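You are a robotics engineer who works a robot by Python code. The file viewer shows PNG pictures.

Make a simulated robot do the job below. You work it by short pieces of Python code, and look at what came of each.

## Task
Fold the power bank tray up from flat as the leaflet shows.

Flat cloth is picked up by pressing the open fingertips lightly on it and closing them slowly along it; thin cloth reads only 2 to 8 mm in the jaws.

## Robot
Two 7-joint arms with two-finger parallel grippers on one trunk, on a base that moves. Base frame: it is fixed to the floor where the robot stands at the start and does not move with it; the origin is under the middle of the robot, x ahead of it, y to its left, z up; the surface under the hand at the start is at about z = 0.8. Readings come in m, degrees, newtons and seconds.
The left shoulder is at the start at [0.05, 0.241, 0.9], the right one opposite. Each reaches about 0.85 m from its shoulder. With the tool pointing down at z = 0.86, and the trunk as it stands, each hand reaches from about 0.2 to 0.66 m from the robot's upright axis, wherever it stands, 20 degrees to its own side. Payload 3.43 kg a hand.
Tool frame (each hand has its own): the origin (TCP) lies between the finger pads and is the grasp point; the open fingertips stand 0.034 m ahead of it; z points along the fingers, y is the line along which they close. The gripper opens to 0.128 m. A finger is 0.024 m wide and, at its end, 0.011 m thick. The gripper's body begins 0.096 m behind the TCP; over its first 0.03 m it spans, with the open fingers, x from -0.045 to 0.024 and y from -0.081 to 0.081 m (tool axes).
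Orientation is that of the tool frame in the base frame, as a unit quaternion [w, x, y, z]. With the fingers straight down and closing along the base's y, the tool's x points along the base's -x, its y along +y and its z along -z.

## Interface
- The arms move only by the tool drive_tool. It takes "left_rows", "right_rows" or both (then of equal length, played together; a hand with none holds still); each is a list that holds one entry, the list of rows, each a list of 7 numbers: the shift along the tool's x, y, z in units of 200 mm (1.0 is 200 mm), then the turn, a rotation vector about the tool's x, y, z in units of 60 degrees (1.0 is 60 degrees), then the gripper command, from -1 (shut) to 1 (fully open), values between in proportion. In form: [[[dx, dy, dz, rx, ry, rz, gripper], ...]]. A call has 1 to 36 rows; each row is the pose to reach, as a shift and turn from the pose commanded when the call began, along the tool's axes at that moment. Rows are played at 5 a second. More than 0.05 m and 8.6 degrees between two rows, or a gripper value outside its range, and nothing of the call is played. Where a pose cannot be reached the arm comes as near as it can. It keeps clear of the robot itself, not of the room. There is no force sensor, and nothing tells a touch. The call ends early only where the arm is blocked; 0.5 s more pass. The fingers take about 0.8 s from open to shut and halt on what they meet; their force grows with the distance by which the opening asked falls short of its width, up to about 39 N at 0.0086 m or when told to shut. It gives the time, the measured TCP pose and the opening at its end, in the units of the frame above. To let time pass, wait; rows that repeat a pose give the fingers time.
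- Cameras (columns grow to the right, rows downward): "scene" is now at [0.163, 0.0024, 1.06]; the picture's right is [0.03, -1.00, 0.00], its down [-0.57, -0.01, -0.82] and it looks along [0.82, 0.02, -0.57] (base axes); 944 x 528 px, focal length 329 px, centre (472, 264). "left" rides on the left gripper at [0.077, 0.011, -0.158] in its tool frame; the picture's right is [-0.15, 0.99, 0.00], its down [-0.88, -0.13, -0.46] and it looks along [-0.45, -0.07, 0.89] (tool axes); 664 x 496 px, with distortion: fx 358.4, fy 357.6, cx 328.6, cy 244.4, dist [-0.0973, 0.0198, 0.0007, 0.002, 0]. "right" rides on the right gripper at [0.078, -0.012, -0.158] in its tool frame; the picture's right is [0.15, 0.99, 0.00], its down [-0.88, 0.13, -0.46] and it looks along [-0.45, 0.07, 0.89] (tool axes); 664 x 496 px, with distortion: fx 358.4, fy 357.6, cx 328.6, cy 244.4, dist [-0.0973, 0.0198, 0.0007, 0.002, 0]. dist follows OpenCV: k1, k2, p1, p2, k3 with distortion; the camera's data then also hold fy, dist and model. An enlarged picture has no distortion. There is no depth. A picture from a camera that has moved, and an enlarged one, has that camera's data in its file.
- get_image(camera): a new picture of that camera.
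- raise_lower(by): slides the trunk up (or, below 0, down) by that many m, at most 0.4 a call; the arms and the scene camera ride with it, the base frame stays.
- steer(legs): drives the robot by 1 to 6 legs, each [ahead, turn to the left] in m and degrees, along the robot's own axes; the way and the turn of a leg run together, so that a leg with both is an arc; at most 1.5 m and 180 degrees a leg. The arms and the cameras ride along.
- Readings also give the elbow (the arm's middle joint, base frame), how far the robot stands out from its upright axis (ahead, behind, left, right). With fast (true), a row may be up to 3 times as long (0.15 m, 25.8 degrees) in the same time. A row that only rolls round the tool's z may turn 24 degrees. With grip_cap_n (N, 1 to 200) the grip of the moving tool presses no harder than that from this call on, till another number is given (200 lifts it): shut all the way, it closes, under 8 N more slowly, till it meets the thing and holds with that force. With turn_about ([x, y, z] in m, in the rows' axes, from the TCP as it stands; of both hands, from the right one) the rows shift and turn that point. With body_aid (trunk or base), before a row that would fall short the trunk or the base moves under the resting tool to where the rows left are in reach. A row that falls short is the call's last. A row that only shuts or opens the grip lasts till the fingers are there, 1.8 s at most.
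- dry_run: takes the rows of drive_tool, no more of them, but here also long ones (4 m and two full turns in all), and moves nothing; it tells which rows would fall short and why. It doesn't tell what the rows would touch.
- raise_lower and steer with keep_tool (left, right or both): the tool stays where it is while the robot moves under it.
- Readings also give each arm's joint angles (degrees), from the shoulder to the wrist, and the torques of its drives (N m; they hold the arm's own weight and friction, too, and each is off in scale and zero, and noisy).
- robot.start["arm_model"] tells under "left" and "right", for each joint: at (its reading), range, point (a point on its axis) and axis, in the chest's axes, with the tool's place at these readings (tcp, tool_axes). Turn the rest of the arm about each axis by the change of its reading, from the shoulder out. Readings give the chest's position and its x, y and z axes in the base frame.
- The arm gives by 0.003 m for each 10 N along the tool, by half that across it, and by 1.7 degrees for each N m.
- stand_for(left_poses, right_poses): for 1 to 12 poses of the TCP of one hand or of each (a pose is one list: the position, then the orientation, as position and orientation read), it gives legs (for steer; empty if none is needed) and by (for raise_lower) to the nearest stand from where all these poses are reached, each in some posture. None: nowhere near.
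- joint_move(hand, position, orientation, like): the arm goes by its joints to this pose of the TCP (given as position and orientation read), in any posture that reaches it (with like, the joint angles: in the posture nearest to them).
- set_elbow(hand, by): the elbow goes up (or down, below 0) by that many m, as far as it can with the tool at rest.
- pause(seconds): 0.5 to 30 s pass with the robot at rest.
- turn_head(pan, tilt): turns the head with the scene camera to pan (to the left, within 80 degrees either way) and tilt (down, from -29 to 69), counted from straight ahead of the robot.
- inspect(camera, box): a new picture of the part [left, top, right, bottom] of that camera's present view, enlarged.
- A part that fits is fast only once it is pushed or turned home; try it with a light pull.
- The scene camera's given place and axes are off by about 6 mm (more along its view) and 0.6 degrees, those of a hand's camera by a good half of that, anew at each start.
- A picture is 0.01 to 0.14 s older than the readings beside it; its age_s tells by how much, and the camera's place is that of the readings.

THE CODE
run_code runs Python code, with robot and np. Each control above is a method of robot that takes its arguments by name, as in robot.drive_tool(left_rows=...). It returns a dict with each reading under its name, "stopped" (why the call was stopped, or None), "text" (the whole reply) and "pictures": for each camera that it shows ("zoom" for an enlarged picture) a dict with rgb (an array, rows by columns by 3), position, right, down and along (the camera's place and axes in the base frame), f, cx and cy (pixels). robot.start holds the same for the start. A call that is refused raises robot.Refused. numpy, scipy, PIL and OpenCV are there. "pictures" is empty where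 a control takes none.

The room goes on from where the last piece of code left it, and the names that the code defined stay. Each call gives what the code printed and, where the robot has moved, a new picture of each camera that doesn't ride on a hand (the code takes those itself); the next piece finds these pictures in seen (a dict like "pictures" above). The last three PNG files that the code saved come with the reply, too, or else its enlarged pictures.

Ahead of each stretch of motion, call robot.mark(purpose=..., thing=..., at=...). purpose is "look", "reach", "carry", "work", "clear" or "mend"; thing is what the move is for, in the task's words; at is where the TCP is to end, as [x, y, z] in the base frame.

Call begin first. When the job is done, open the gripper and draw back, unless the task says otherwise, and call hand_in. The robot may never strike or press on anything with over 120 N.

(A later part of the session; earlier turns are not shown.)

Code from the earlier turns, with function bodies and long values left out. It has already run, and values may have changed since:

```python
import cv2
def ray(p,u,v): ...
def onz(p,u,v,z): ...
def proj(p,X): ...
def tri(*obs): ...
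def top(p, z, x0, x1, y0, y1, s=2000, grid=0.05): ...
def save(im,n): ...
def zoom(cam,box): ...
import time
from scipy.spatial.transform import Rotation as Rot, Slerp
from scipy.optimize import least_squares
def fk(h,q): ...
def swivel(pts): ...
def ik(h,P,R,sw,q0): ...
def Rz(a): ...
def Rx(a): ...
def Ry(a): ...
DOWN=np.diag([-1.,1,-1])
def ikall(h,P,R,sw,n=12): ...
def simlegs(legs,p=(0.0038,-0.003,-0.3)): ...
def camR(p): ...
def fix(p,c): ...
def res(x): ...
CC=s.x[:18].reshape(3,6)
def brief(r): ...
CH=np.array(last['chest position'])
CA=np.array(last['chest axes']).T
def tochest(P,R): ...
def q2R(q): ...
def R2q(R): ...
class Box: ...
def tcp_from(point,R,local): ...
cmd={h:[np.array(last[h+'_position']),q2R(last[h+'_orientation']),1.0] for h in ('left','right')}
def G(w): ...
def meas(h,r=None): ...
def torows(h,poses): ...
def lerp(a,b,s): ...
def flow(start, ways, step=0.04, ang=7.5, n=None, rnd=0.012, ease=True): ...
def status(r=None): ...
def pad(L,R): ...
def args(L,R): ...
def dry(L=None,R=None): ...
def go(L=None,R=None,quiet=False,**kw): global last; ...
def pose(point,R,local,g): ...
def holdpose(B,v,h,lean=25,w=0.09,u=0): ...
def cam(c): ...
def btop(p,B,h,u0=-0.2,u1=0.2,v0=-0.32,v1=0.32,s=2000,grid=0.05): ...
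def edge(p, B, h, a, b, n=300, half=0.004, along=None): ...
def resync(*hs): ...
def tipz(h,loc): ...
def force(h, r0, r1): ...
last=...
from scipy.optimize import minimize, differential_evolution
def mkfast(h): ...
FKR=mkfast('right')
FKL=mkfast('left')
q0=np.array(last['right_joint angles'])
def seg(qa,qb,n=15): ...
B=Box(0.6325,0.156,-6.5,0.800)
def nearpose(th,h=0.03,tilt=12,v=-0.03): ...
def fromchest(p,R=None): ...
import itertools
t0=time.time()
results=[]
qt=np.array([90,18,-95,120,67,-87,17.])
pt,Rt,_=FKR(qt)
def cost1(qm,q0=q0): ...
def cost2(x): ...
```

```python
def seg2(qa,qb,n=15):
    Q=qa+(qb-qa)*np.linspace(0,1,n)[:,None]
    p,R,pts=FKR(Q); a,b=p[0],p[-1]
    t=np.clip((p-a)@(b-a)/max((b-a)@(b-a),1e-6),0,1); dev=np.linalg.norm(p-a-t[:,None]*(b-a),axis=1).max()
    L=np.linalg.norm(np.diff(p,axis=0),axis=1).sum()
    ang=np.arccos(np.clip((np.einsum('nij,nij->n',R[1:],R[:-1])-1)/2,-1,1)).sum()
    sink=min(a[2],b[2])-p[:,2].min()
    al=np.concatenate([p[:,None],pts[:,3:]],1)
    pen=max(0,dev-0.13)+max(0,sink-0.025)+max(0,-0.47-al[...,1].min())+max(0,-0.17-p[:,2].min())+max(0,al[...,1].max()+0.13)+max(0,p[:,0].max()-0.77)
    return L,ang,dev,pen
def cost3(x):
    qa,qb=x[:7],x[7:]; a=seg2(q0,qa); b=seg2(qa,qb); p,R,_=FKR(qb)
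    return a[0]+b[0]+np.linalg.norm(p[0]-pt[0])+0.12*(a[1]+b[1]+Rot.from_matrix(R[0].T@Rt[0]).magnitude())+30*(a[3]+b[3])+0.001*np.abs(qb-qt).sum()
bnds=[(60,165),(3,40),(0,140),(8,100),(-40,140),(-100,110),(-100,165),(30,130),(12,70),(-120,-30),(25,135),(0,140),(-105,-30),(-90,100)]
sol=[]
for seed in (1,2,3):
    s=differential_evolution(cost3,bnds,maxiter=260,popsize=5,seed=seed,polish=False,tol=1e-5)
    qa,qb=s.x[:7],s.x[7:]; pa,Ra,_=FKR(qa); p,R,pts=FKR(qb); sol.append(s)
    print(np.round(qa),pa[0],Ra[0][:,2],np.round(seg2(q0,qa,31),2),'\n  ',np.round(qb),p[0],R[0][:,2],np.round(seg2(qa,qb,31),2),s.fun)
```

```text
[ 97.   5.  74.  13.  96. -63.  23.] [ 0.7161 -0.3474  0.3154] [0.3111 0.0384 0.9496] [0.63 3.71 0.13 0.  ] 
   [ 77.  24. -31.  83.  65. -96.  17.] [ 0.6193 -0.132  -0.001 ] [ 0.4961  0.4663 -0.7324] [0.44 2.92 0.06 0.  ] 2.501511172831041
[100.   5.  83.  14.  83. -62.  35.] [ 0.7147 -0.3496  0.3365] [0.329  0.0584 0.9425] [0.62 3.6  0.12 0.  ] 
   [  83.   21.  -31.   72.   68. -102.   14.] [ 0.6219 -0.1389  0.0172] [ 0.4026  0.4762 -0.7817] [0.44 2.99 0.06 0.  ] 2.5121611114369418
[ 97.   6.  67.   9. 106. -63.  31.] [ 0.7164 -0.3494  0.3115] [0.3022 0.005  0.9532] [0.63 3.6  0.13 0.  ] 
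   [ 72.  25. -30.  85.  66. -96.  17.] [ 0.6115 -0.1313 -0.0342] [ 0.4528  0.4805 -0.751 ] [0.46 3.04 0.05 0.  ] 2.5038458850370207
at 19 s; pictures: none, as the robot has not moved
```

```python
def seg3(qa,qb,n=15):
    Q=qa+(qb-qa)*np.linspace(0,1,n)[:,None]
    p,R,pts=FKR(Q); a,b=p[0],p[-1]
    t=np.clip((p-a)@(b-a)/max((b-a)@(b-a),1e-6),0,1); dev=np.linalg.norm(p-a-t[:,None]*(b-a),axis=1).max()
    L=np.linalg.norm(np.diff(p,axis=0),axis=1).sum()
    ang=np.arccos(np.clip((np.einsum('nij,nij->n',R[1:],R[:-1])-1)/2,-1,1)).sum()
    sink=min(a[2],b[2])-p[:,2].min()
    al=np.concatenate([p[:,None],pts[:,3:]],1)
    unseen=np.minimum(al[...,0]-0.62,al[...,2]-0.02).max()
    pen=max(0,dev-0.16)+max(0,sink-0.03)+max(0,-0.47-al[...,1].min())+max(0,-0.22-al[...,2].min())+max(0,al[...,1].max()+0.1)+max(0,p[:,0].max()-0.8)+max(0,unseen)
    return L,ang,dev,pen
def cost4(x):
    qa,qb=x[:7],x[7:]; a=seg3(q0,qa); b=seg3(qa,qb); p,R,_=FKR(qb)
    return a[0]+b[0]+np.linalg.norm(p[0]-pt[0])+0.12*(a[1]+b[1]+Rot.from_matrix(R[0].T@Rt[0]).magnitude())+30*(a[3]+b[3])+0.001*np.abs(qb-qt).sum()
bnds=[(10,165),(3,40),(-60,140),(8,135),(-140,158),(-110,110),(-160,165),(30,130),(12,70),(-120,-30),(25,135),(0,140),(-105,-30),(-90,100)]
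for seed in (1,2,3):
    s=differential_evolution(cost4,bnds,maxiter=300,popsize=5,seed=seed,polish=False,tol=1e-5)
    qa,qb=s.x[:7],s.x[7:]; pa,Ra,_=FKR(qa); p,R,pts=FKR(qb); sol.append(s)
    print(np.round(qa),pa[0],Ra[0][:,2],np.round(seg3(q0,qa,31),2),'\n  ',np.round(qb),p[0],R[0][:,2],np.round(seg3(qa,qb,31),2),s.fun)
```

```text
[119.   8.  14.   8. 156. -40.  51.] [ 0.6174 -0.3328  0.554 ] [0.2455 0.0002 0.9694] [0.73 3.51 0.16 0.  ] 
   [ 77.  30. -31.  67. 134. -90.  17.] [ 0.5078 -0.1059  0.1127] [-0.2036  0.9749 -0.0897] [0.53 2.13 0.04 0.  ] 2.761600529773238
[118.   3. -17.  42. 139. 108.  75.] [ 0.5401 -0.4062  0.3483] [ 0.424  -0.8322 -0.3574] [0.42 2.23 0.11 0.  ] 
   [ 59.  49. -31. 103. 135. -30.  10.] [ 0.5327 -0.1254  0.1546] [0.3839 0.8665 0.319 ] [0.61 3.17 0.12 0.  ] 2.6571739967257
[119.   7.  16.   9. 155. -36.  53.] [ 0.6198 -0.3364  0.562 ] [ 0.2839 -0.0248  0.9585] [0.71 3.45 0.16 0.  ] 
   [ 62.  37. -30. 103.  88. -87.  16.] [ 0.5131 -0.1062 -0.0525] [ 0.2863  0.7012 -0.653 ] [0.72 3.14 0.08 0.  ] 2.7687806764047913
at 19 s; pictures: none, as the robot has not moved
```

```python
CH=np.array(last['chest position']); CA=np.array(last['chest axes']).T
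qa,qb=sol[4].x[:7],sol[4].x[7:]; print(np.round(qa),np.round(qb))
def jm(h,q):
    global last
    p,R,_=fk(h,q); P,R=fromchest(p,R); U,_,Vt=np.linalg.svd(R); R=U@Vt
    last=robot.joint_move(hand=h,position=[float(x) for x in P],orientation=[float(x) for x in R2q(R)],like=[float(x) for x in q])
    cmd[h][0],cmd[h][1]=P,R; status()
try:
    jm('right',qa)
    if not last['stopped'] and np.abs(np.array(last['right_joint angles'])-qa).max()<25:
        jm('right',qb)
except robot.Refused as e: print('refused',e)
```

```text
[118.   3. -17.  42. 139. 108.  75.] [ 59.  49. -31. 103. 135. -30.  10.]
t 21.7 stopped None
  left [0.6424 0.2358 0.8378] err mm [ 0.6 -2.5  1.6] deg [-0.6  -0.14  0.39] gap 0.0899 
      q [104.2, 31.2, -127.5, 98.8, -59.9, 38.6, -46.0] tq [9.8, 1.13, 0.77, -2.0, -1.3, 1.08, -0.23] elb [0.5164, 0.5585, 1.203]
  right [ 0.7152 -0.242   1.4981] err mm [0.2 0.2 0.1] deg [-0.22 -0.08  0.14] gap 0.1281 
      q [151.4, -18.9, 131.0, 41.7, -5.0, 70.2, 91.2] tq [10.86, 1.81, -4.58, -3.49, -0.45, -0.7, 0.04] elb [0.3845, 0.0188, 1.404]
at 22 s; pictures: scene
```

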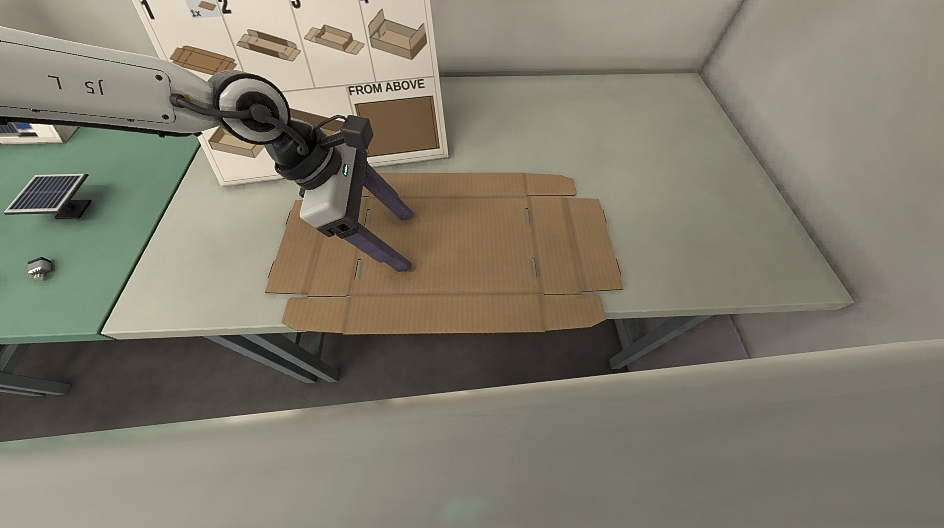

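```python
print(last['text'])
R2=cam('right'); save(R2['rgb'],'r.png')
q0=np.array(last['right_joint angles'])
def cost5(qb,devmax):
    b=seg2(q0,qb); p,R,_=FKR(qb)
    return b[0]+np.linalg.norm(p[0]-pt[0])+0.12*(b[1]+Rot.from_matrix(R[0].T@Rt[0]).magnitude())+30*(b[3]-max(0,b[2]-0.13)+max(0,b[2]-devmax))+0.001*np.abs(qb-qt).sum()
for nm,b in (('neg',[(30,130),(10,70),(-120,-10),(25,135),(-40,150),(-105,-20),(-120,150)]),('pos',[(30,130),(10,70),(-120,-10),(25,135),(-150,150),(-20,105),(-120,150)])):
  for dm in (0.12,0.18):
    s=differential_evolution(cost5,b,args=(dm,),maxiter=120,popsize=10,seed=1,polish=False,tol=1e-5)
    p,R,pts=FKR(s.x); print(nm,np.round(s.x),p[0],R[0][:,2],np.round(seg2(q0,s.x,31),2),s.fun)
```

```text
t: 21.7
left_position: [0.6424, 0.2358, 0.8378]
left_orientation: [-0.161, -0.664, 0.714, -0.152]
left_finger_gap: 0.0899
left_joint angles: [104.2, 31.2, -127.5, 98.8, -59.9, 38.6, -46.0]
left_joint torques: [9.8, 1.13, 0.77, -2.0, -1.3, 1.08, -0.23]
left_elbow: [0.5164, 0.5585, 1.203]
right_position: [0.7152, -0.242, 1.4981]
right_orientation: [-0.065, -0.439, 0.696, -0.565]
right_finger_gap: 0.1281
right_joint angles: [151.4, -18.9, 131.0, 41.7, -5.0, 70.2, 91.2]
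right_joint torques: [10.86, 1.81, -4.58, -3.49, -0.45, -0.7, 0.04]
right_elbow: [0.3845, 0.0188, 1.404]
trunk travel left (down, up): [-0.319, 0.082]
robot x, y, heading: [0.1843, 0.1812, -1.4]
stands out: [0.612, 0.28, 0.46, 0.444]
chest position: [0.1852, 0.1775, 1.1485]
chest axes: [[0.9997, -0.0257, 0.0009], [0.0257, 0.9997, 0.0004], [-0.0009, -0.0004, 1.0]]
head pan, tilt: [-6.0, 60.0]
neg [  73.   10.  -10.   25.  150. -105.   17.] [ 0.577  -0.1607  0.1104] [-0.2964  0.6816  0.669 ] [0.79 2.96 0.21 0.09] 5.020746596276316
neg [  73.   10.  -10.   25.  150. -105.   17.] [ 0.577  -0.1607  0.1104] [-0.2964  0.6816  0.669 ] [0.79 2.96 0.21 0.09] 3.2207465962763164
pos [114.  10. -10.  25. 150. 105.  62.] [ 0.6085 -0.472   0.1892] [ 0.3211 -0.6384 -0.6995] [0.29 1.07 0.1  0.04] 2.9697143683787415
pos [113.  10. -10.  25. 150. 105.  65.] [ 0.6108 -0.472   0.1824] [ 0.3132 -0.6375 -0.704 ] [0.3  1.06 0.1  0.04] 2.967833749685884
at 22 s; pictures: r.png
```

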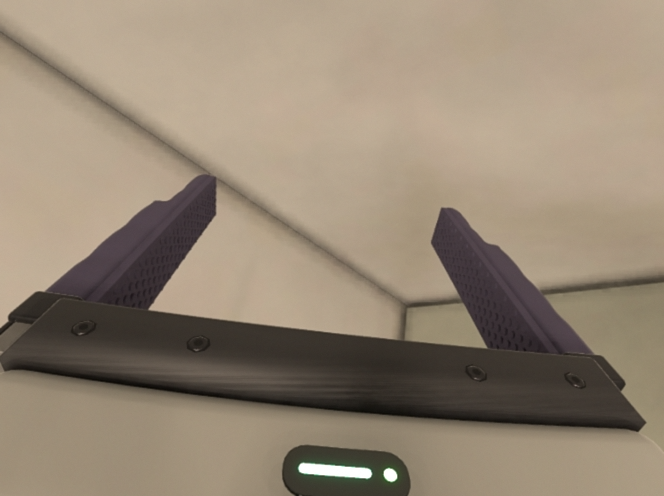

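```python
def cost6(x,devmax=0.14):
    qa,qb=x[:7],x[7:]; a=seg2(q0,qa); b=seg2(qa,qb); p,R,_=FKR(qb)
    return a[0]+b[0]+np.linalg.norm(p[0]-pt[0])+0.12*(a[1]+b[1]+Rot.from_matrix(R[0].T@Rt[0]).magnitude())+30*(a[3]+b[3])+0.001*np.abs(qb-qt).sum()
bnds=[(90,160),(-10,15),(120,140),(14,60),(-20,15),(-70,70),(-40,150),(30,130),(15,70),(-120,-35),(50,130),(-40,140),(-100,-30),(-90,120)]
sol6=[]
for seed in (1,2,3):
    s=differential_evolution(cost6,bnds,maxiter=260,popsize=5,seed=seed,polish=False,tol=1e-5)
    qa,qb=s.x[:7],s.x[7:]; pa,Ra,_=FKR(qa); p,R,pts=FKR(qb); sol6.append(s)
    print(np.round(qa),pa[0],Ra[0][:,2],np.round(seg2(q0,qa,31),2),'\n  ',np.round(qb),p[0],R[0][:,2],np.round(seg2(qa,qb,31),2),s.fun)
```

```text
[116.   7. 120.  15.  15. -44.  11.] [ 0.7528 -0.343   0.3947] [0.65   0.1877 0.7364] [0.3  2.17 0.06 0.  ] 
   [  93.   15.  -35.   50.   67. -100.   17.] [ 0.6595 -0.1353  0.0318] [ 0.3613  0.4604 -0.8109] [0.48 2.46 0.04 0.  ] 2.059041187216557
[115.   7. 120.  16.  15. -50.  12.] [ 0.7456 -0.3259  0.3864] [0.6005 0.2597 0.7563] [0.32 2.24 0.07 0.  ] 
   [ 93.  15. -36.  50.  67. -99.  16.] [ 0.6606 -0.1341  0.0244] [ 0.3574  0.4536 -0.8164] [0.46 2.43 0.04 0.  ] 2.060351314655029
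[115.   7. 120.  16.  15. -49.   6.] [ 0.7456 -0.3266  0.3891] [0.6033 0.2558 0.7554] [0.32 2.29 0.07 0.  ] 
   [  94.   15.  -35.   50.   67. -100.   16.] [ 0.6595 -0.1376  0.0394] [ 0.3755  0.4478 -0.8115] [0.45 2.36 0.04 0.  ] 2.060362901058327
at 22 s; pictures: none, as the robot has not moved
```

```python
P,R=meas('right'); CH=np.array(last['chest position']); CA=np.array(last['chest axes']).T
pc,Rc,_=fk('right',q0)
qd,e=ik('right',pc,Rc,178,sol[4].x[:7]); print(np.round(qd),e,np.round(seg2(q0,qd,31),2))
try:
    last=robot.joint_move(hand='right',position=[float(x) for x in P],orientation=[float(x) for x in R2q(R)],like=[float(x) for x in qd]); status()
except robot.Refused as e: print('refused',e)
```

```text
[118.  -3.   0.  42. 120. 102.  71.] 1.9598849787792737e-11 [0.27 0.88 0.12 0.04]
refused it found no way there; nothing moved
at 22 s; pictures: scene
```

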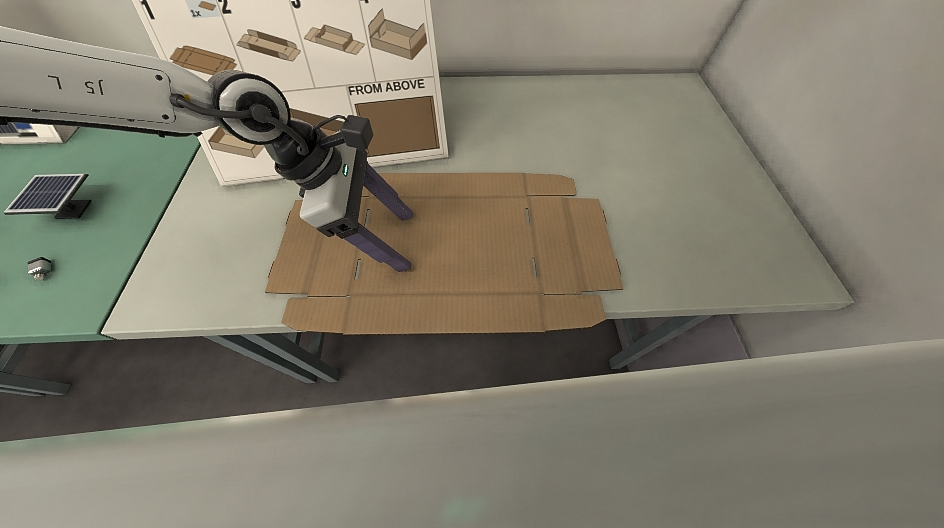

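```python
resync('right')
def jpath(h,qa,qb,n):
    f=FKR if h=='right' else FKL
    w=np.ones(n); w[0]=.6; w[-1]=.5; s=np.cumsum(w)/w.sum()
    p,R,_=f(qa+(qb-qa)*np.r_[0,s][:,None]); out=[]
    P0,R0=cmd[h][0],cmd[h][1]
    for i in range(1,n+1):
        Rr=R[0].T@R[i]; U,_,Vt=np.linalg.svd(Rr)
        out.append([P0+R0@(R[0].T@(p[i]-p[0])),R0@(U@Vt),cmd[h][2]])
    return out
qS=np.array([118,5,122,24,10,-45,20.])
Rr=jpath('right',q0,qS,18)
print(Rr[-1][0],Rr[-1][1][:,2],max(np.degrees(Rot.from_matrix(a[1].T@b[1]).magnitude()) for a,b in zip(Rr,Rr[1:])))
print(dry(None,Rr))
for qb in ([93,15,-35,50,67,-100,17],[85,25,-55,80,70,-95,17],[85,30,-65,105,75,-100,10],[90,18,-95,120,67,-87,17]):
    print(qb,FKR(np.array(qb,float))[0],np.round(seg2(qS,np.array(qb,float),31),2))
```

```text
[ 0.9344 -0.2037  1.5273] [0.7032 0.1315 0.6988] 7.078220121115962
every row is in reach
[93, 15, -35, 50, 67, -100, 17] [[ 0.6588 -0.1355  0.0298]] [0.51 2.58 0.06 0.01]
[85, 25, -55, 80, 70, -95, 17] [[ 0.6103 -0.1133 -0.0707]] [0.83 3.2  0.14 0.09]
[85, 30, -65, 105, 75, -100, 10] [[ 0.4981 -0.0907 -0.12  ]] [1.12 3.81 0.21 0.22]
[90, 18, -95, 120, 67, -87, 17] [[ 0.3895 -0.0082 -0.2463]] [1.46 4.23 0.28 0.49]
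at 22 s; pictures: scene
```

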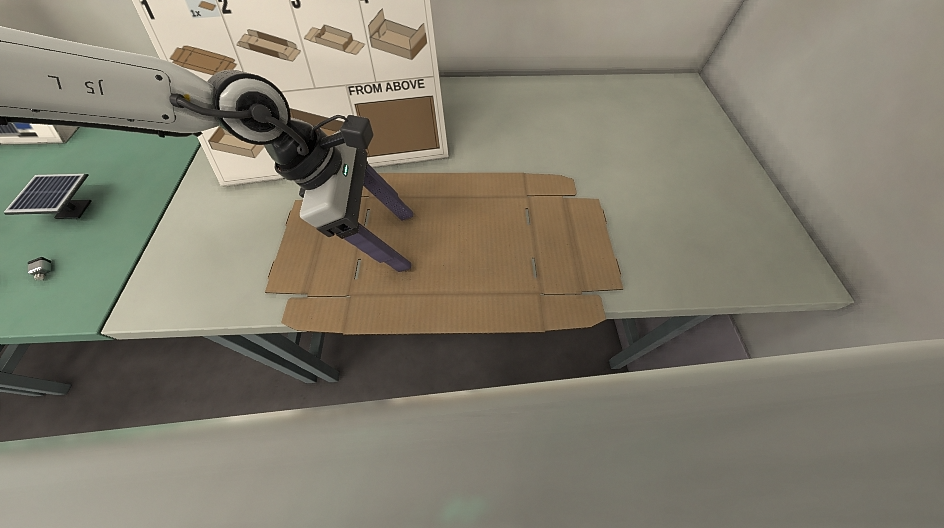

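```python
def jpath2(h,qs,ns):
    f=FKR if h=='right' else FKL
    Q=[qs[0]]
    for a,b,n in zip(qs,qs[1:],ns): Q+=[a+(b-a)*s for s in np.linspace(0,1,n+1)[1:]]
    p,R,_=f(np.array(Q)); out=[]; P0,R0=cmd[h][0],cmd[h][1]
    for i in range(1,len(Q)):
        Rr=R[0].T@R[i]; U,_,Vt=np.linalg.svd(Rr); out.append([P0+R0@(R[0].T@(p[i]-p[0])),R0@(U@Vt),cmd[h][2]])
    return out
for qS_ in ([118,5,122,24,10,-45,20],[118,5,110,12,10,-45,20],[110,5,90,8,40,-50,20]):
  for qb in ([93,15,-35,50,67,-100,17],[80,25,-55,80,70,-95,17]):
    Rr=jpath2('right',[q0,np.array(qS_,float),np.array(qb,float)],[12,18]); Rr+=[lerp(Rr[-1],nearpose(90,0.1),s) for s in (.25,.5,.75,1)]
    try: print(qS_,qb,dry(None,Rr)[:260])
    except robot.Refused as e: print('ref',e)
```

```text
[118, 5, 122, 24, 10, -45, 20] [93, 15, -35, 50, 67, -100, 17] right hand would fall short: row 23, 28, 29, 30, 31 (row 23: the arm would meet the robot's body; short by 0.028 m and 297.0 degrees; another posture of the arm reaches the last pose; with body_aid the robot looks for a place from which the rows are in reach)
[118, 5, 122, 24, 10, -45, 20] [80, 25, -55, 80, 70, -95, 17] right hand would fall short: row 22 (row 22: the arm would meet the robot's body; short by 0.032 m and 281.0 degrees; another posture of the arm reaches the last pose; with body_aid the robot looks for a place from which the rows are in reach)
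[118, 5, 110, 12, 10, -45, 20] [93, 15, -35, 50, 67, -100, 17] right hand would fall short: row 22 (row 22: the arm would meet the robot's body; short by 0.017 m and 277.0 degrees; another posture of the arm reaches the last pose; with body_aid the robot looks for a place from which the rows are in reach)
[118, 5, 110, 12, 10, -45, 20] [80, 25, -55, 80, 70, -95, 17] right hand would fall short: row 22 (row 22: the arm would meet the robot's body; short by 0.024 m and 267.0 degrees; another posture of the arm reaches the last pose; with body_aid the robot looks for a place from which the rows are in reach)
[110, 5, 90, 8, 40, -50, 20] [93, 15, -35, 50, 67, -100, 17] right hand would fall short: row 22 (row 22: the arm is stretched; short by 0.012 m and 221.0 degrees; another posture of the arm reaches the last pose; with body_aid the robot looks for a place from which the rows are in reach)
[110, 5, 90, 8, 40, -50, 20] [80, 25, -55, 80, 70, -95, 17] right hand would fall short: row 21 (row 21: the arm is stretched; short by 0.015 m and 217.0 degrees; another posture of the arm reaches the last pose; with body_aid the robot looks for a place from which the rows are in reach)
at 22 s; pictures: scene
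```

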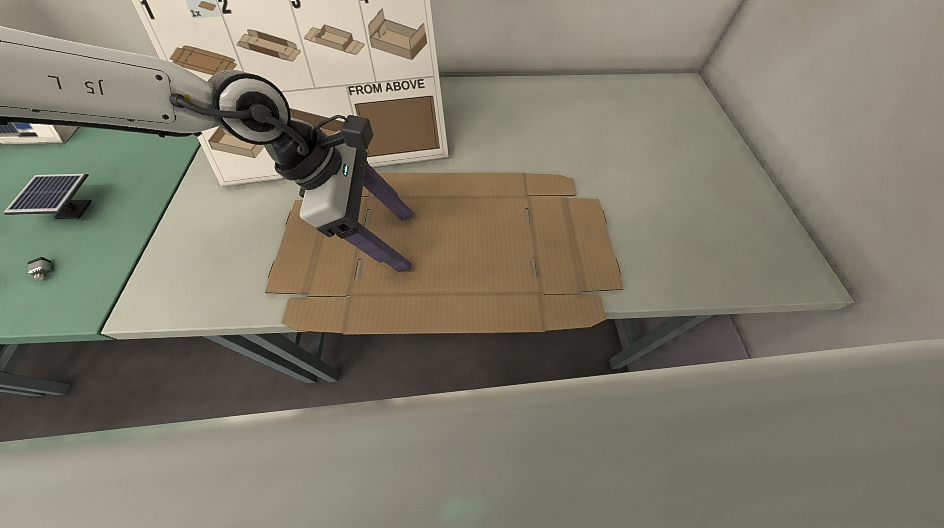

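```python
def torows(h,poses):
    P0,R0,_=cmd[h]; out=[]; prev=np.zeros(3)
    for P,R,g in poses:
        rv=Rot.from_matrix(R0.T@R).as_rotvec(); a=np.linalg.norm(rv)
        if a>1e-6:
            alt=rv*(1-2*np.pi/a)
            if np.linalg.norm(alt-prev)<np.linalg.norm(rv-prev): rv=alt
        prev=rv; out.append([*map(float,R0.T@(P-P0)/0.2),*map(float,np.degrees(rv)/60),float(g)])
    return out
for qS_ in ([118,5,122,24,10,-45,20],[118,5,110,14,10,-45,20],[110,5,90,14,40,-50,20],[120,0,120,30,10,-30,40]):
  for qb in ([93,15,-35,50,67,-100,17],[80,25,-55,80,70,-95,17],[75,25,-45,80,60,-90,17]):
    Rr=jpath2('right',[q0,np.array(qS_,float),np.array(qb,float)],[12,18]); Rr+=[lerp(Rr[-1],nearpose(90,0.1),s) for s in (.25,.5,.75,1)]
    try: print(qS_,qb,np.round(np.linalg.norm(torows('right',Rr)[-1][3:6])*60),dry(None,Rr)[:200])
    except robot.Refused as e: print('ref',e)
```

```text
[118, 5, 122, 24, 10, -45, 20] [93, 15, -35, 50, 67, -100, 17] 296.0 every row is in reach
[118, 5, 122, 24, 10, -45, 20] [80, 25, -55, 80, 70, -95, 17] 296.0 every row is in reach
[118, 5, 122, 24, 10, -45, 20] [75, 25, -45, 80, 60, -90, 17] 296.0 every row is in reach
[118, 5, 110, 14, 10, -45, 20] [93, 15, -35, 50, 67, -100, 17] 296.0 every row is in reach
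[118, 5, 110, 14, 10, -45, 20] [80, 25, -55, 80, 70, -95, 17] 296.0 every row is in reach
[118, 5, 110, 14, 10, -45, 20] [75, 25, -45, 80, 60, -90, 17] 296.0 every row is in reach
[110, 5, 90, 14, 40, -50, 20] [93, 15, -35, 50, 67, -100, 17] 296.0 every row is in reach
[110, 5, 90, 14, 40, -50, 20] [80, 25, -55, 80, 70, -95, 17] 296.0 every row is in reach
[110, 5, 90, 14, 40, -50, 20] [75, 25, -45, 80, 60, -90, 17] 296.0 every row is in reach
[120, 0, 120, 30, 10, -30, 40] [93, 15, -35, 50, 67, -100, 17] 296.0 every row is in reach
[120, 0, 120, 30, 10, -30, 40] [80, 25, -55, 80, 70, -95, 17] 296.0 every row is in reach
[120, 0, 120, 30, 10, -30, 40] [75, 25, -45, 80, 60, -90, 17] 296.0 every row is in reach
at 22 s; pictures: scene
```

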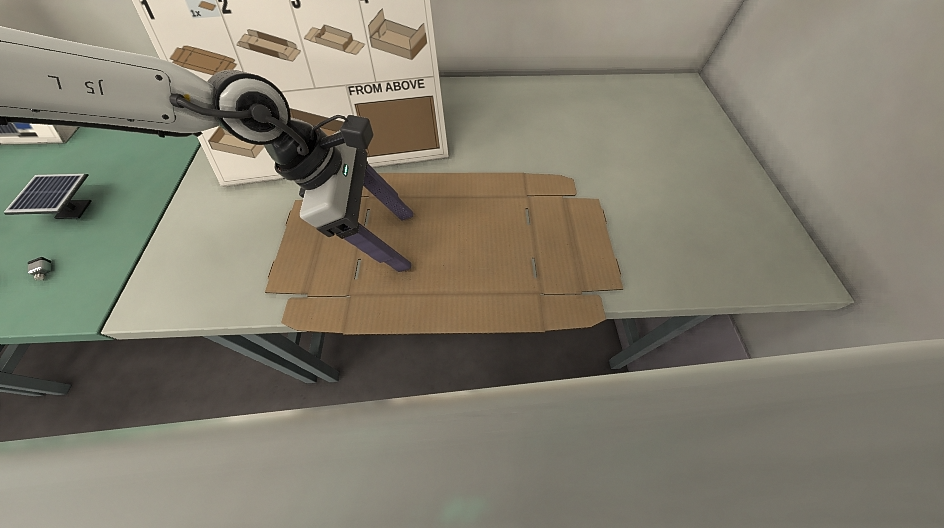

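```python
B=Box(0.6335,0.1554,-6.5,0.800)
dense=jpath2('right',[q0,np.array([120,0,120,30,10,-30,40.]),np.array([90,18,-40,56,67,-98,17.])],[12,18])
def nearpose(u,h,tilt=12,v=-0.025,g=1.0): return pose(B.P(u,v,h),B.R@Ry(-tilt)@Rz(90)@DOWN,(0,0.064,0.034),g)
Rr=flow(cmd['right'],dense+[nearpose(-0.168,0.06,v=-0.04)],step=0.047,ang=8.2)
print(len(Rr),max(p[0][0] for p in Rr))
k=len(Rr)-14 if len(Rr)>36 else len(Rr)
print(dry(None,Rr[:k]))
go(R=Rr[:k])
if not last['stopped'] and k<len(Rr):
    tx=dry(None,Rr[k:]); print(tx)
    if tx.startswith('every'): go(R=Rr[k:])
```

```text
45 0.960195790058043
every row is in reach
t 28.3 stopped None
  left [0.6424 0.2362 0.8378] err mm [ 0.6 -2.1  1.6] deg [-0.6  -0.14  0.39] gap 0.09 
      q [104.3, 31.2, -127.6, 98.9, -59.9, 38.7, -45.9] tq [9.41, 0.96, 1.08, -1.81, -1.05, 1.12, -0.27] elb [0.5164, 0.5585, 1.203]
  right [ 0.8689 -0.0027  1.287 ] err mm [-3.2  0.8 -0.6] deg [ 0.42 -0.04 -0.31] gap 0.1281 
      q [94.6, -6.2, 26.8, 54.0, 11.5, -103.1, 2.1] tq [17.13, 0.32, -2.65, 3.4, 0.39, 0.61, 0.08] elb [0.5378, -0.0463, 1.1888]
every row is in reach
t 31.8 stopped None
  left [0.642  0.2367 0.838 ] err mm [ 0.2 -1.6  1.8] deg [-0.68 -0.06  0.37] gap 0.09 
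      q [104.5, 31.4, -127.3, 99.0, -60.0, 39.1, -45.7] tq [9.92, 1.22, 1.19, -1.65, -1.08, 0.76, -0.23] elb [0.5102, 0.5611, 1.2025]
  right [0.5169 0.1301 0.908 ] err mm [-0.3  1.7  1.4] deg [ 0.36 -0.22 -0.14] gap 0.1281 
      q [82.8, 20.0, -85.4, 126.6, 74.2, -99.7, 19.8] tq [10.81, 0.08, 7.25, 0.55, -0.08, -0.1, -0.01] elb [0.5224, -0.1602, 1.1058]
at 32 s; pictures: scene
```

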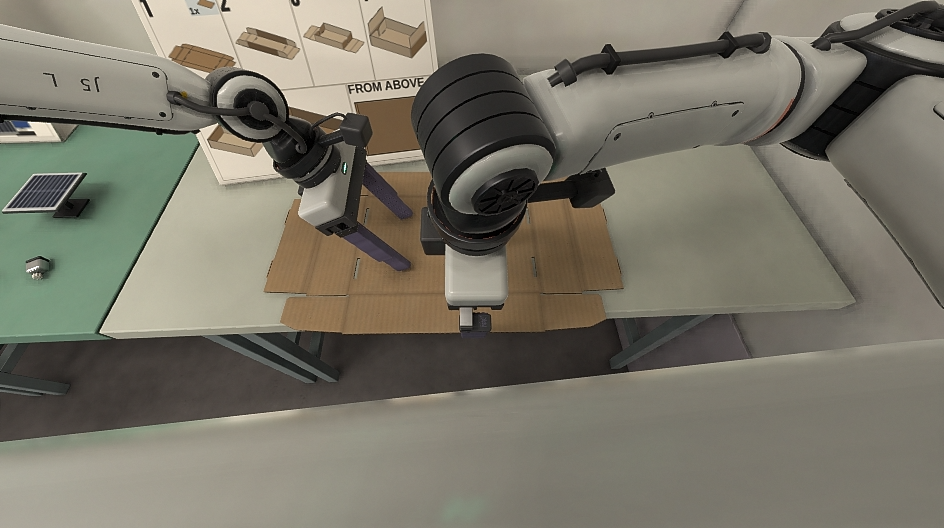

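```python
resync('right')
R3=cam('right'); Z3=zoom('right',[170,130,490,300]); save(R3['rgb'],'r.png')
def overlay(p,pts,col=(255,0,0),im=None):
    im=p['rgb'].copy() if im is None else im
    for u,v in np.atleast_2d(proj(p,np.array(pts))):
        cv2.drawMarker(im,(int(round(u)),int(round(v))),col,cv2.MARKER_CROSS,9,1)
    return im
def tipcorners(h):
    P,R=meas(h); w=last[h+'_finger_gap']/2
    return [P+R@np.array([x,s*w,0.034]) for x in (-0.012,0.012) for s in (-1,1)]
save(overlay(Z3,tipcorners('right')),'z.png')
for nm,p in (('right',R3),('rightfix',fix(R3,CC[2]))):
    print(nm,[(round(edge(p,B,0.003,(-0.145,v),(-0.175,v))[0],4)) for v in (-0.09,-0.07,-0.055)],[(round(edge(p,B,0.003,(0.14,v),(0.175,v))[0],4)) for v in (-0.09,-0.06,-0.03)])
ZS4=zoom('scene',[255,150,635,360])
p=fix(ZS4,CC[0]); print([(round(edge(p,B,0.003,(-0.145,v),(-0.175,v))[0],4)) for v in (-0.13,-0.09,0.03,0.08,0.13)])
save(btop(R3,B,0.003),'top.png')
```

```text
right [np.float64(-0.1529), np.float64(-0.1528), np.float64(-0.1529)] [np.float64(0.1604), np.float64(0.1603), np.float64(0.16)]
rightfix [np.float64(-0.1533), np.float64(-0.1532), np.float64(-0.1532)] [np.float64(0.157), np.float64(0.157), np.float64(0.157)]
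[np.float64(-0.1566), np.float64(-0.1564), np.float64(-0.1562), np.float64(-0.1561), np.float64(-0.156)]
at 32 s; pictures: r.png, z.png, top.png
```

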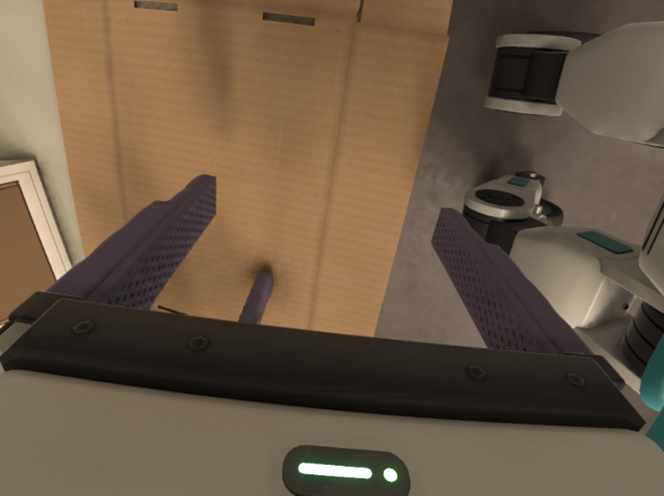

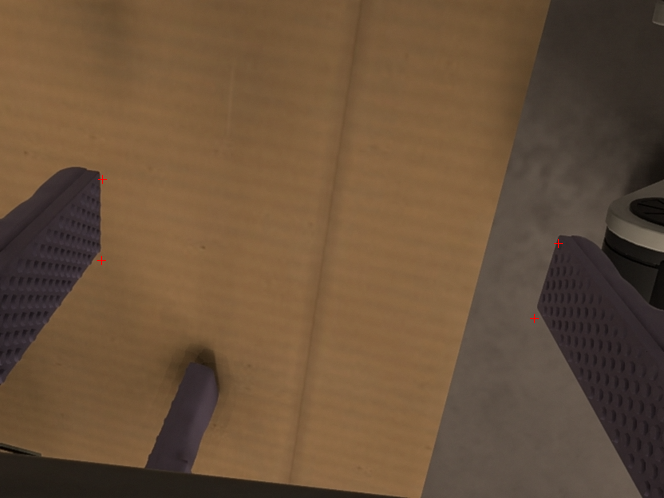

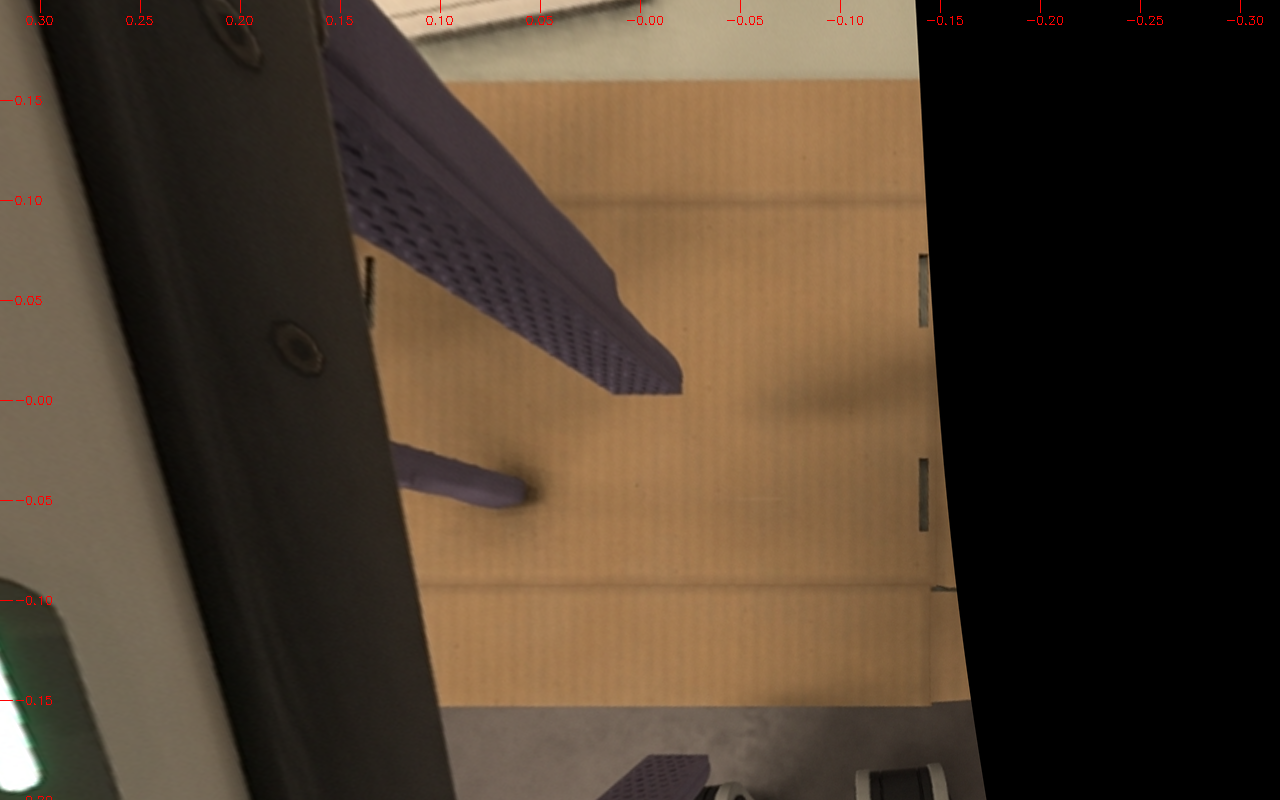

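```python
BL=Box(0.636,0.165,-4.5,0.800)   # frame in which the left hand's hold was commanded
B=Box(*B.P(0.0035,0,0)[:2],-6.5,0.800)
WH,H=0.0965,0.060
def arcT(al,beta,s,p,H=H,hz=0.002,t=0.002):
    # fingertip (inward distance from the hinge, height) for wall angle al, pad leaning outward by beta
    a,b=np.radians(al),np.radians(beta)
    wall=np.array([-np.cos(a),np.sin(a)]); outn=np.array([-np.sin(a),-np.cos(a)])
    if al+beta<90: T=H*wall+t*outn+s*np.array([np.sin(b),-np.cos(b)])+p*np.array([np.cos(b),np.sin(b)])
    else: T=(H-s)*wall+t*outn-p*outn
    return T[0],T[1]+hz
def nearat(al,beta=12,s=0.011,p=0.0015):
    d,h=arcT(al,beta,s,p); return nearpose(-WH+d,h,beta)
a0=nearat(0,p=-0.004)
Rr=flow(cmd['right'],[a0],step=0.025)
Lr=[lerp(cmd['left'],holdpose(BL,0.07,-0.002),s) for s in (0.5,1)]
robot.mark(purpose='reach',thing='near long wall of the tray',at=[float(x) for x in a0[0]])
go(L=Lr,R=Rr,quiet=True); r_a=last
robot.mark(purpose='work',thing='near long wall of the tray',at=[float(x) for x in nearat(100)[0]])
Rr=[nearat(0,p=-0.001),nearat(1)]+[nearat(a) for a in (5,10,16,22,28,34,40)]
go(R=Rr); print('F right',force('right',r_a,last))
save(cam('right')['rgb'],'r.png'); save(cam('left')['rgb'],'l.png')
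```

```text
t 35.2 stopped None
  left [0.6461 0.2372 0.8382] err mm [ 4.3 -1.1  4.3] deg [-0.35 -0.18  0.64] gap 0.0897 
      q [103.9, 31.2, -127.4, 98.4, -60.2, 38.8, -45.7] tq [7.12, -0.33, 0.24, 1.26, -0.52, 1.57, -0.39] elb [0.5169, 0.5581, 1.2032]
  right [0.5478 0.14   0.8711] err mm [-2.4  0.3 -4.1] deg [-0.47  0.48  0.33] gap 0.1281 
      q [79.8, 18.8, -89.7, 118.4, 69.1, -95.1, 13.3] tq [15.28, 0.57, 10.44, -0.36, -1.15, 0.02, 0.17] elb [0.5202, -0.1504, 1.0943]
F right [-3.263  -0.7089 -7.6655]
at 35 s; pictures: scene, r.png, l.png
```

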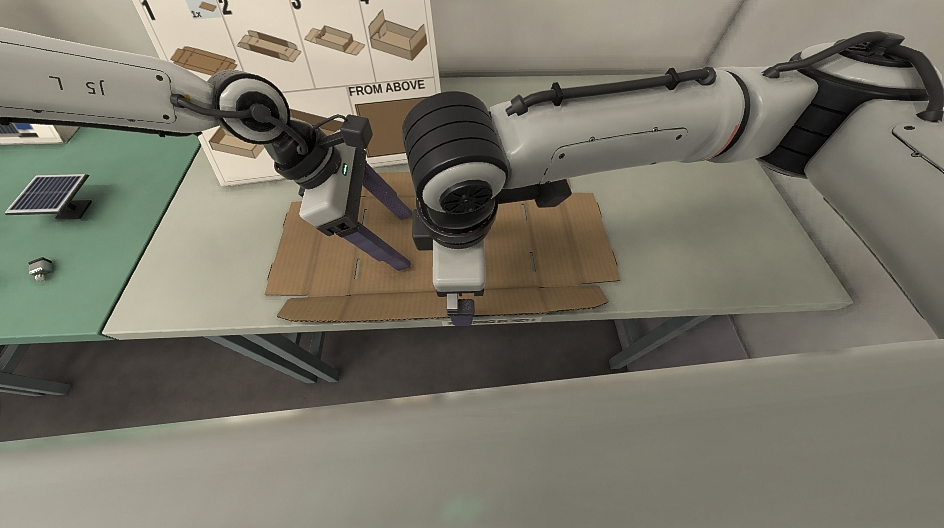

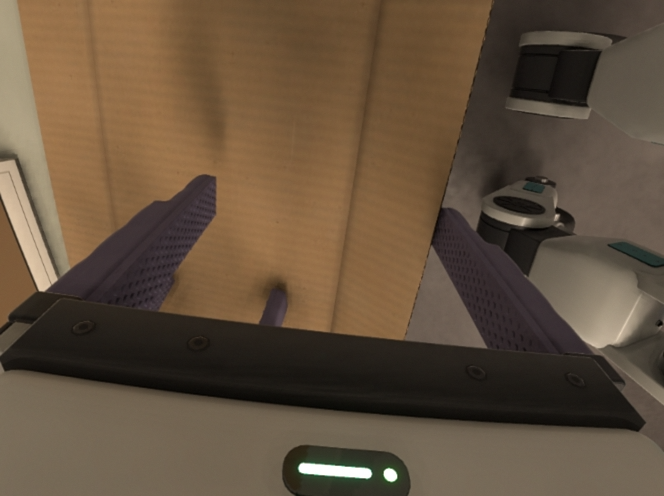

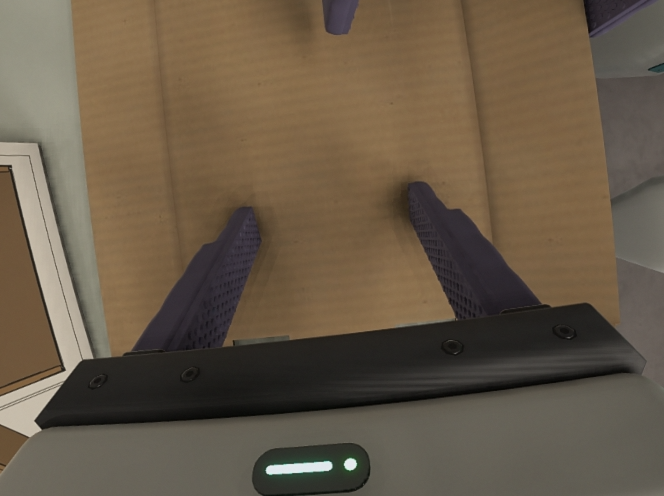

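```python
ZS5=zoom('scene',[255,150,635,360]); save(ZS5['rgb'],'zs.png')
save(btop(fix(ZS5,CC[0]),B,0.003),'top.png')
ZR=zoom('right',[340,120,540,340]); save(overlay(ZR,tipcorners('right')),'zr.png')
print(r_a['right_joint torques'],r_a['right_position'],a0[0])
```

```text
[11.65, -0.43, 6.95, 1.36, -0.18, -0.05, 0.11] [0.5322, 0.1434, 0.8352] [0.5322 0.1418 0.835 ]
at 35 s; pictures: zs.png, top.png, zr.png
```

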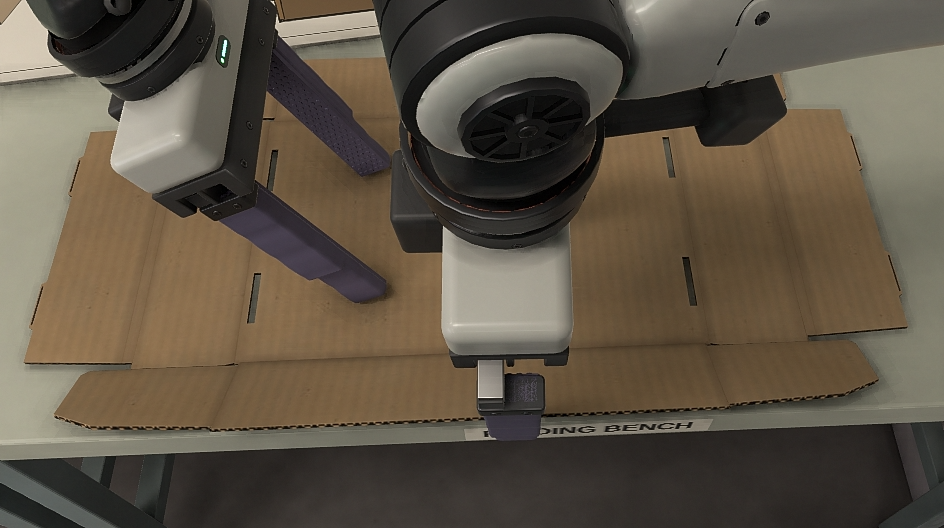

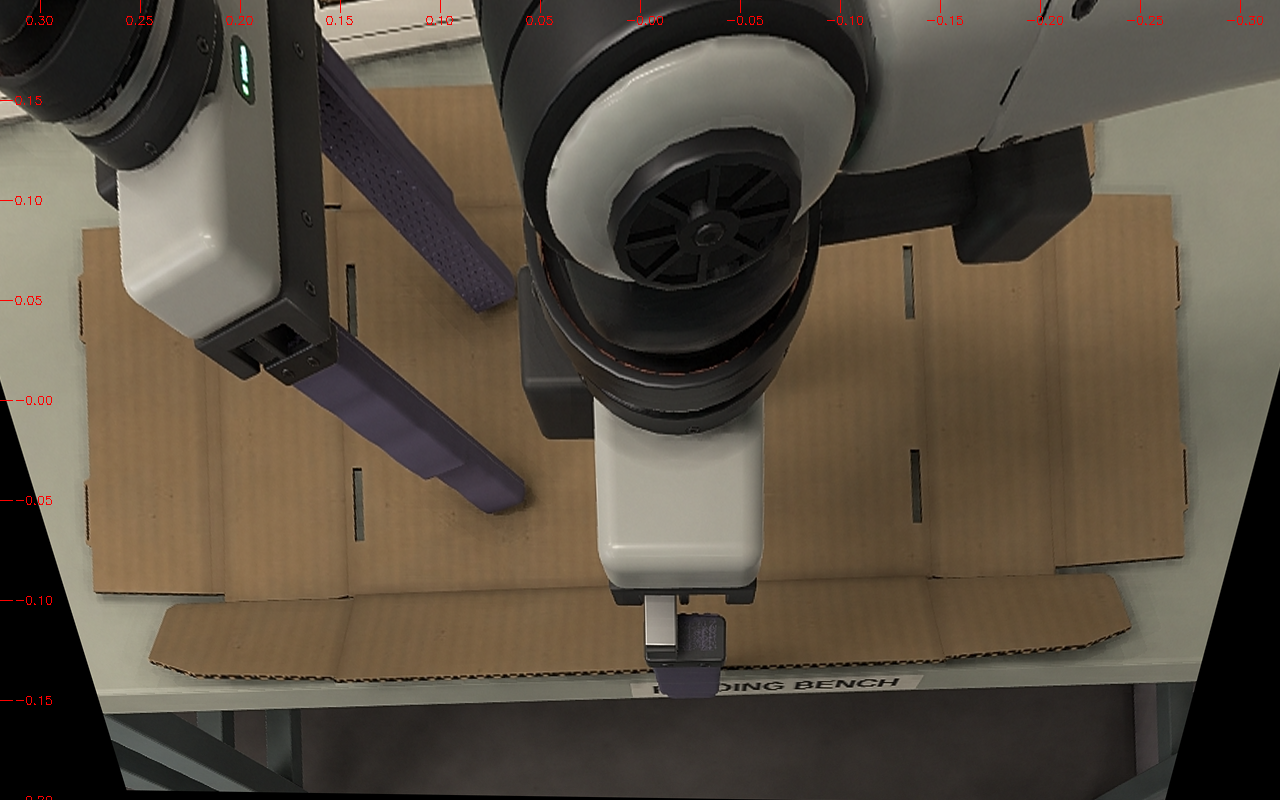

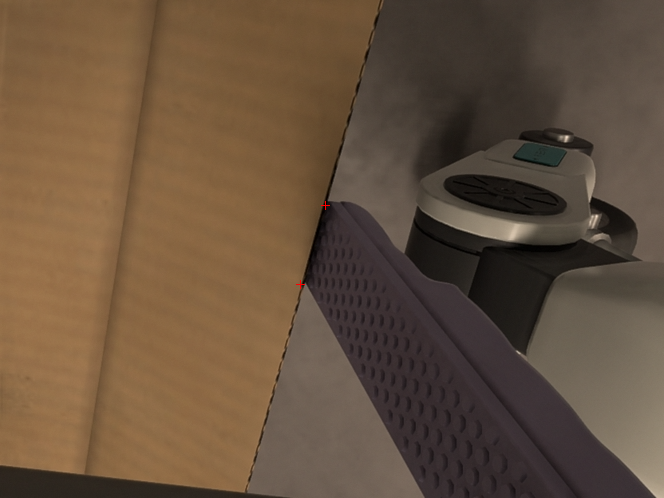

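```python
D=dict(WH=0.0965,H=0.060,LE=0.1465,LW=0.1428,EAR=0.0895,HO=0.061,SP=0.0065,HI=0.0575,WI=0.0905,hz=0.003)
def model(Bx,st):
    # st: angles in degrees: wN,wF, ears eNL.., ends h1L,h2L,h3L.. ; points on the inner (top) face
    g=lambda k: np.radians(st.get(k,0)); out={}
    for w,su in (('N',-1),('F',1)):
        a=g('w'+w); up=np.array([su*np.cos(a),0,np.sin(a)]); nrm=np.array([-su*np.sin(a),0,np.cos(a)])
        for e,sv in (('L',1),('R',-1)):
            b=np.array([su*D['WH'],sv*D['LW'],D['hz']]); out['c'+w+e]=b; out['t'+w+e]=b+D['H']*up
            ea=g('e'+w+e); d=np.array([0,sv,0])*np.cos(ea)+nrm*np.sin(ea)
            out['ea'+w+e]=b+0.0585*up; out['eb'+w+e]=b+0.0535*up+0.066*d; out['ec'+w+e]=b+0.0425*up+D['EAR']*d; out['ed'+w+e]=b+0.005*up+D['EAR']*d; out['ee'+w+e]=b+0.001*up+0.085*d
    for e,sv in (('L',1),('R',-1)):
        a1=g('h1'+e); a2=a1+g('h2'+e); a3=a2+g('h3'+e); dv=lambda a: np.array([0,sv*np.cos(a),np.sin(a)])
        for w,su in (('N',-1),('F',1)):
            b=np.array([0,sv*D['LE'],D['hz']]); U=np.array([su,0,0])
            out['o0'+w+e]=b+U*0.096; b=b+D['HO']*dv(a1); out['o1'+w+e]=b+U*0.096; out['s0'+w+e]=b+U*0.0915
            b=b+D['SP']*dv(a2); out['s1'+w+e]=b+U*0.0915; b=b+D['HI']*dv(a3); out['i'+w+e]=b+U*D['WI']
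            out['sa'+w+e]=np.array([su*0.0325,sv*0.1393,0.003]); out['sb'+w+e]=np.array([su*0.0693,sv*0.1393,0.003])
    return {k:Bx.P(*v) for k,v in out.items()}
def lines():
    Ls=[]
    for w in 'NF':
        Ls+=[('c'+w+'L','c'+w+'R'),('t'+w+'L','t'+w+'R')]
        for e in 'LR':
            k=w+e; Ls+=[('c'+k,'t'+k),('ea'+k,'eb'+k),('eb'+k,'ec'+k),('ec'+k,'ed'+k),('ed'+k,'ee'+k),('ee'+k,'c'+k),('o0'+k,'o1'+k),('s0'+k,'s1'+k),('s1'+k,'i'+k),('sa'+k,'sb'+k)]
    for e in 'LR': Ls+=[(n+'N'+e,n+'F'+e) for n in ('o0','o1','s1','i')]
    return Ls
def draw(p,Bx,st,col=(0,255,255)):
    im=p['rgb'].copy(); M=model(Bx,st)
    for a,b in lines():
        X=M[a]+(M[b]-M[a])*np.linspace(0,1,12)[:,None]
        Dd=X-p['position']; zc=Dd@p['along']
        if (zc<0.03).any() or (np.linalg.norm(Dd,axis=1)/zc).max()>1.9: continue
        cv2.polylines(im,[np.round(proj(p,X)*16).astype(np.int32)],False,col,1,cv2.LINE_AA,4)
    return im
def fit(Bx,st,obs,free):
    def mk(x): s=dict(st); s.update(dict(zip(free,x[3:]))); return Box(x[0],x[1],x[2],0.8),s
    def f(x):
        b,s=mk(x); M=model(b,s); return np.concatenate([proj(p,M[k])-uv for p,k,uv in obs])
    r=least_squares(f,np.r_[Bx.c[:2],Bx.a,[st.get(k,0) for k in free]],x_scale=[.001,.001,.3]+[1]*len(free))
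    b,s=mk(r.x); print('box',b.c[:2],round(b.a,2),{k:round(float(s[k]),1) for k in free},'res',np.round(r.fun).astype(int).tolist()); return b,s
p=fix(ZS5,CC[0])
Bs,ST=fit(B,{'wN':30},[(p,'iNL',(25,362)),(p,'iNR',(906,326)),(p,'iFL',(90,132)),(p,'iFR',(841,109)),(p,'tNL',(213,427)),(p,'tNR',(729,403))],['wN'])
save(draw(p,Bs,ST),'a.png'); R4=cam('right'); save(draw(R4,Bs,ST),'b.png'); L4=cam('left'); save(draw(L4,Bs,ST),'c.png')
print('tip',Bs.inv(tipz('right',(0,0.064,0.034))),'left tips',Bs.inv(tipz('left',(-0.012,0.05,0.034))),Bs.inv(tipz('left',(-0.012,-0.05,0.034))))
```

```text
box [0.6411 0.1576] -4.53 {'wN': 29.6} res [2, 1, 1, 0, 2, 0, -2, -1, -3, 0, 0, 1]
tip [-0.1475 -0.0237  0.025 ] left tips [-0.0511  0.0755  0.0022] [0.0488 0.0766 0.0025]
at 35 s; pictures: a.png, b.png, c.png
```

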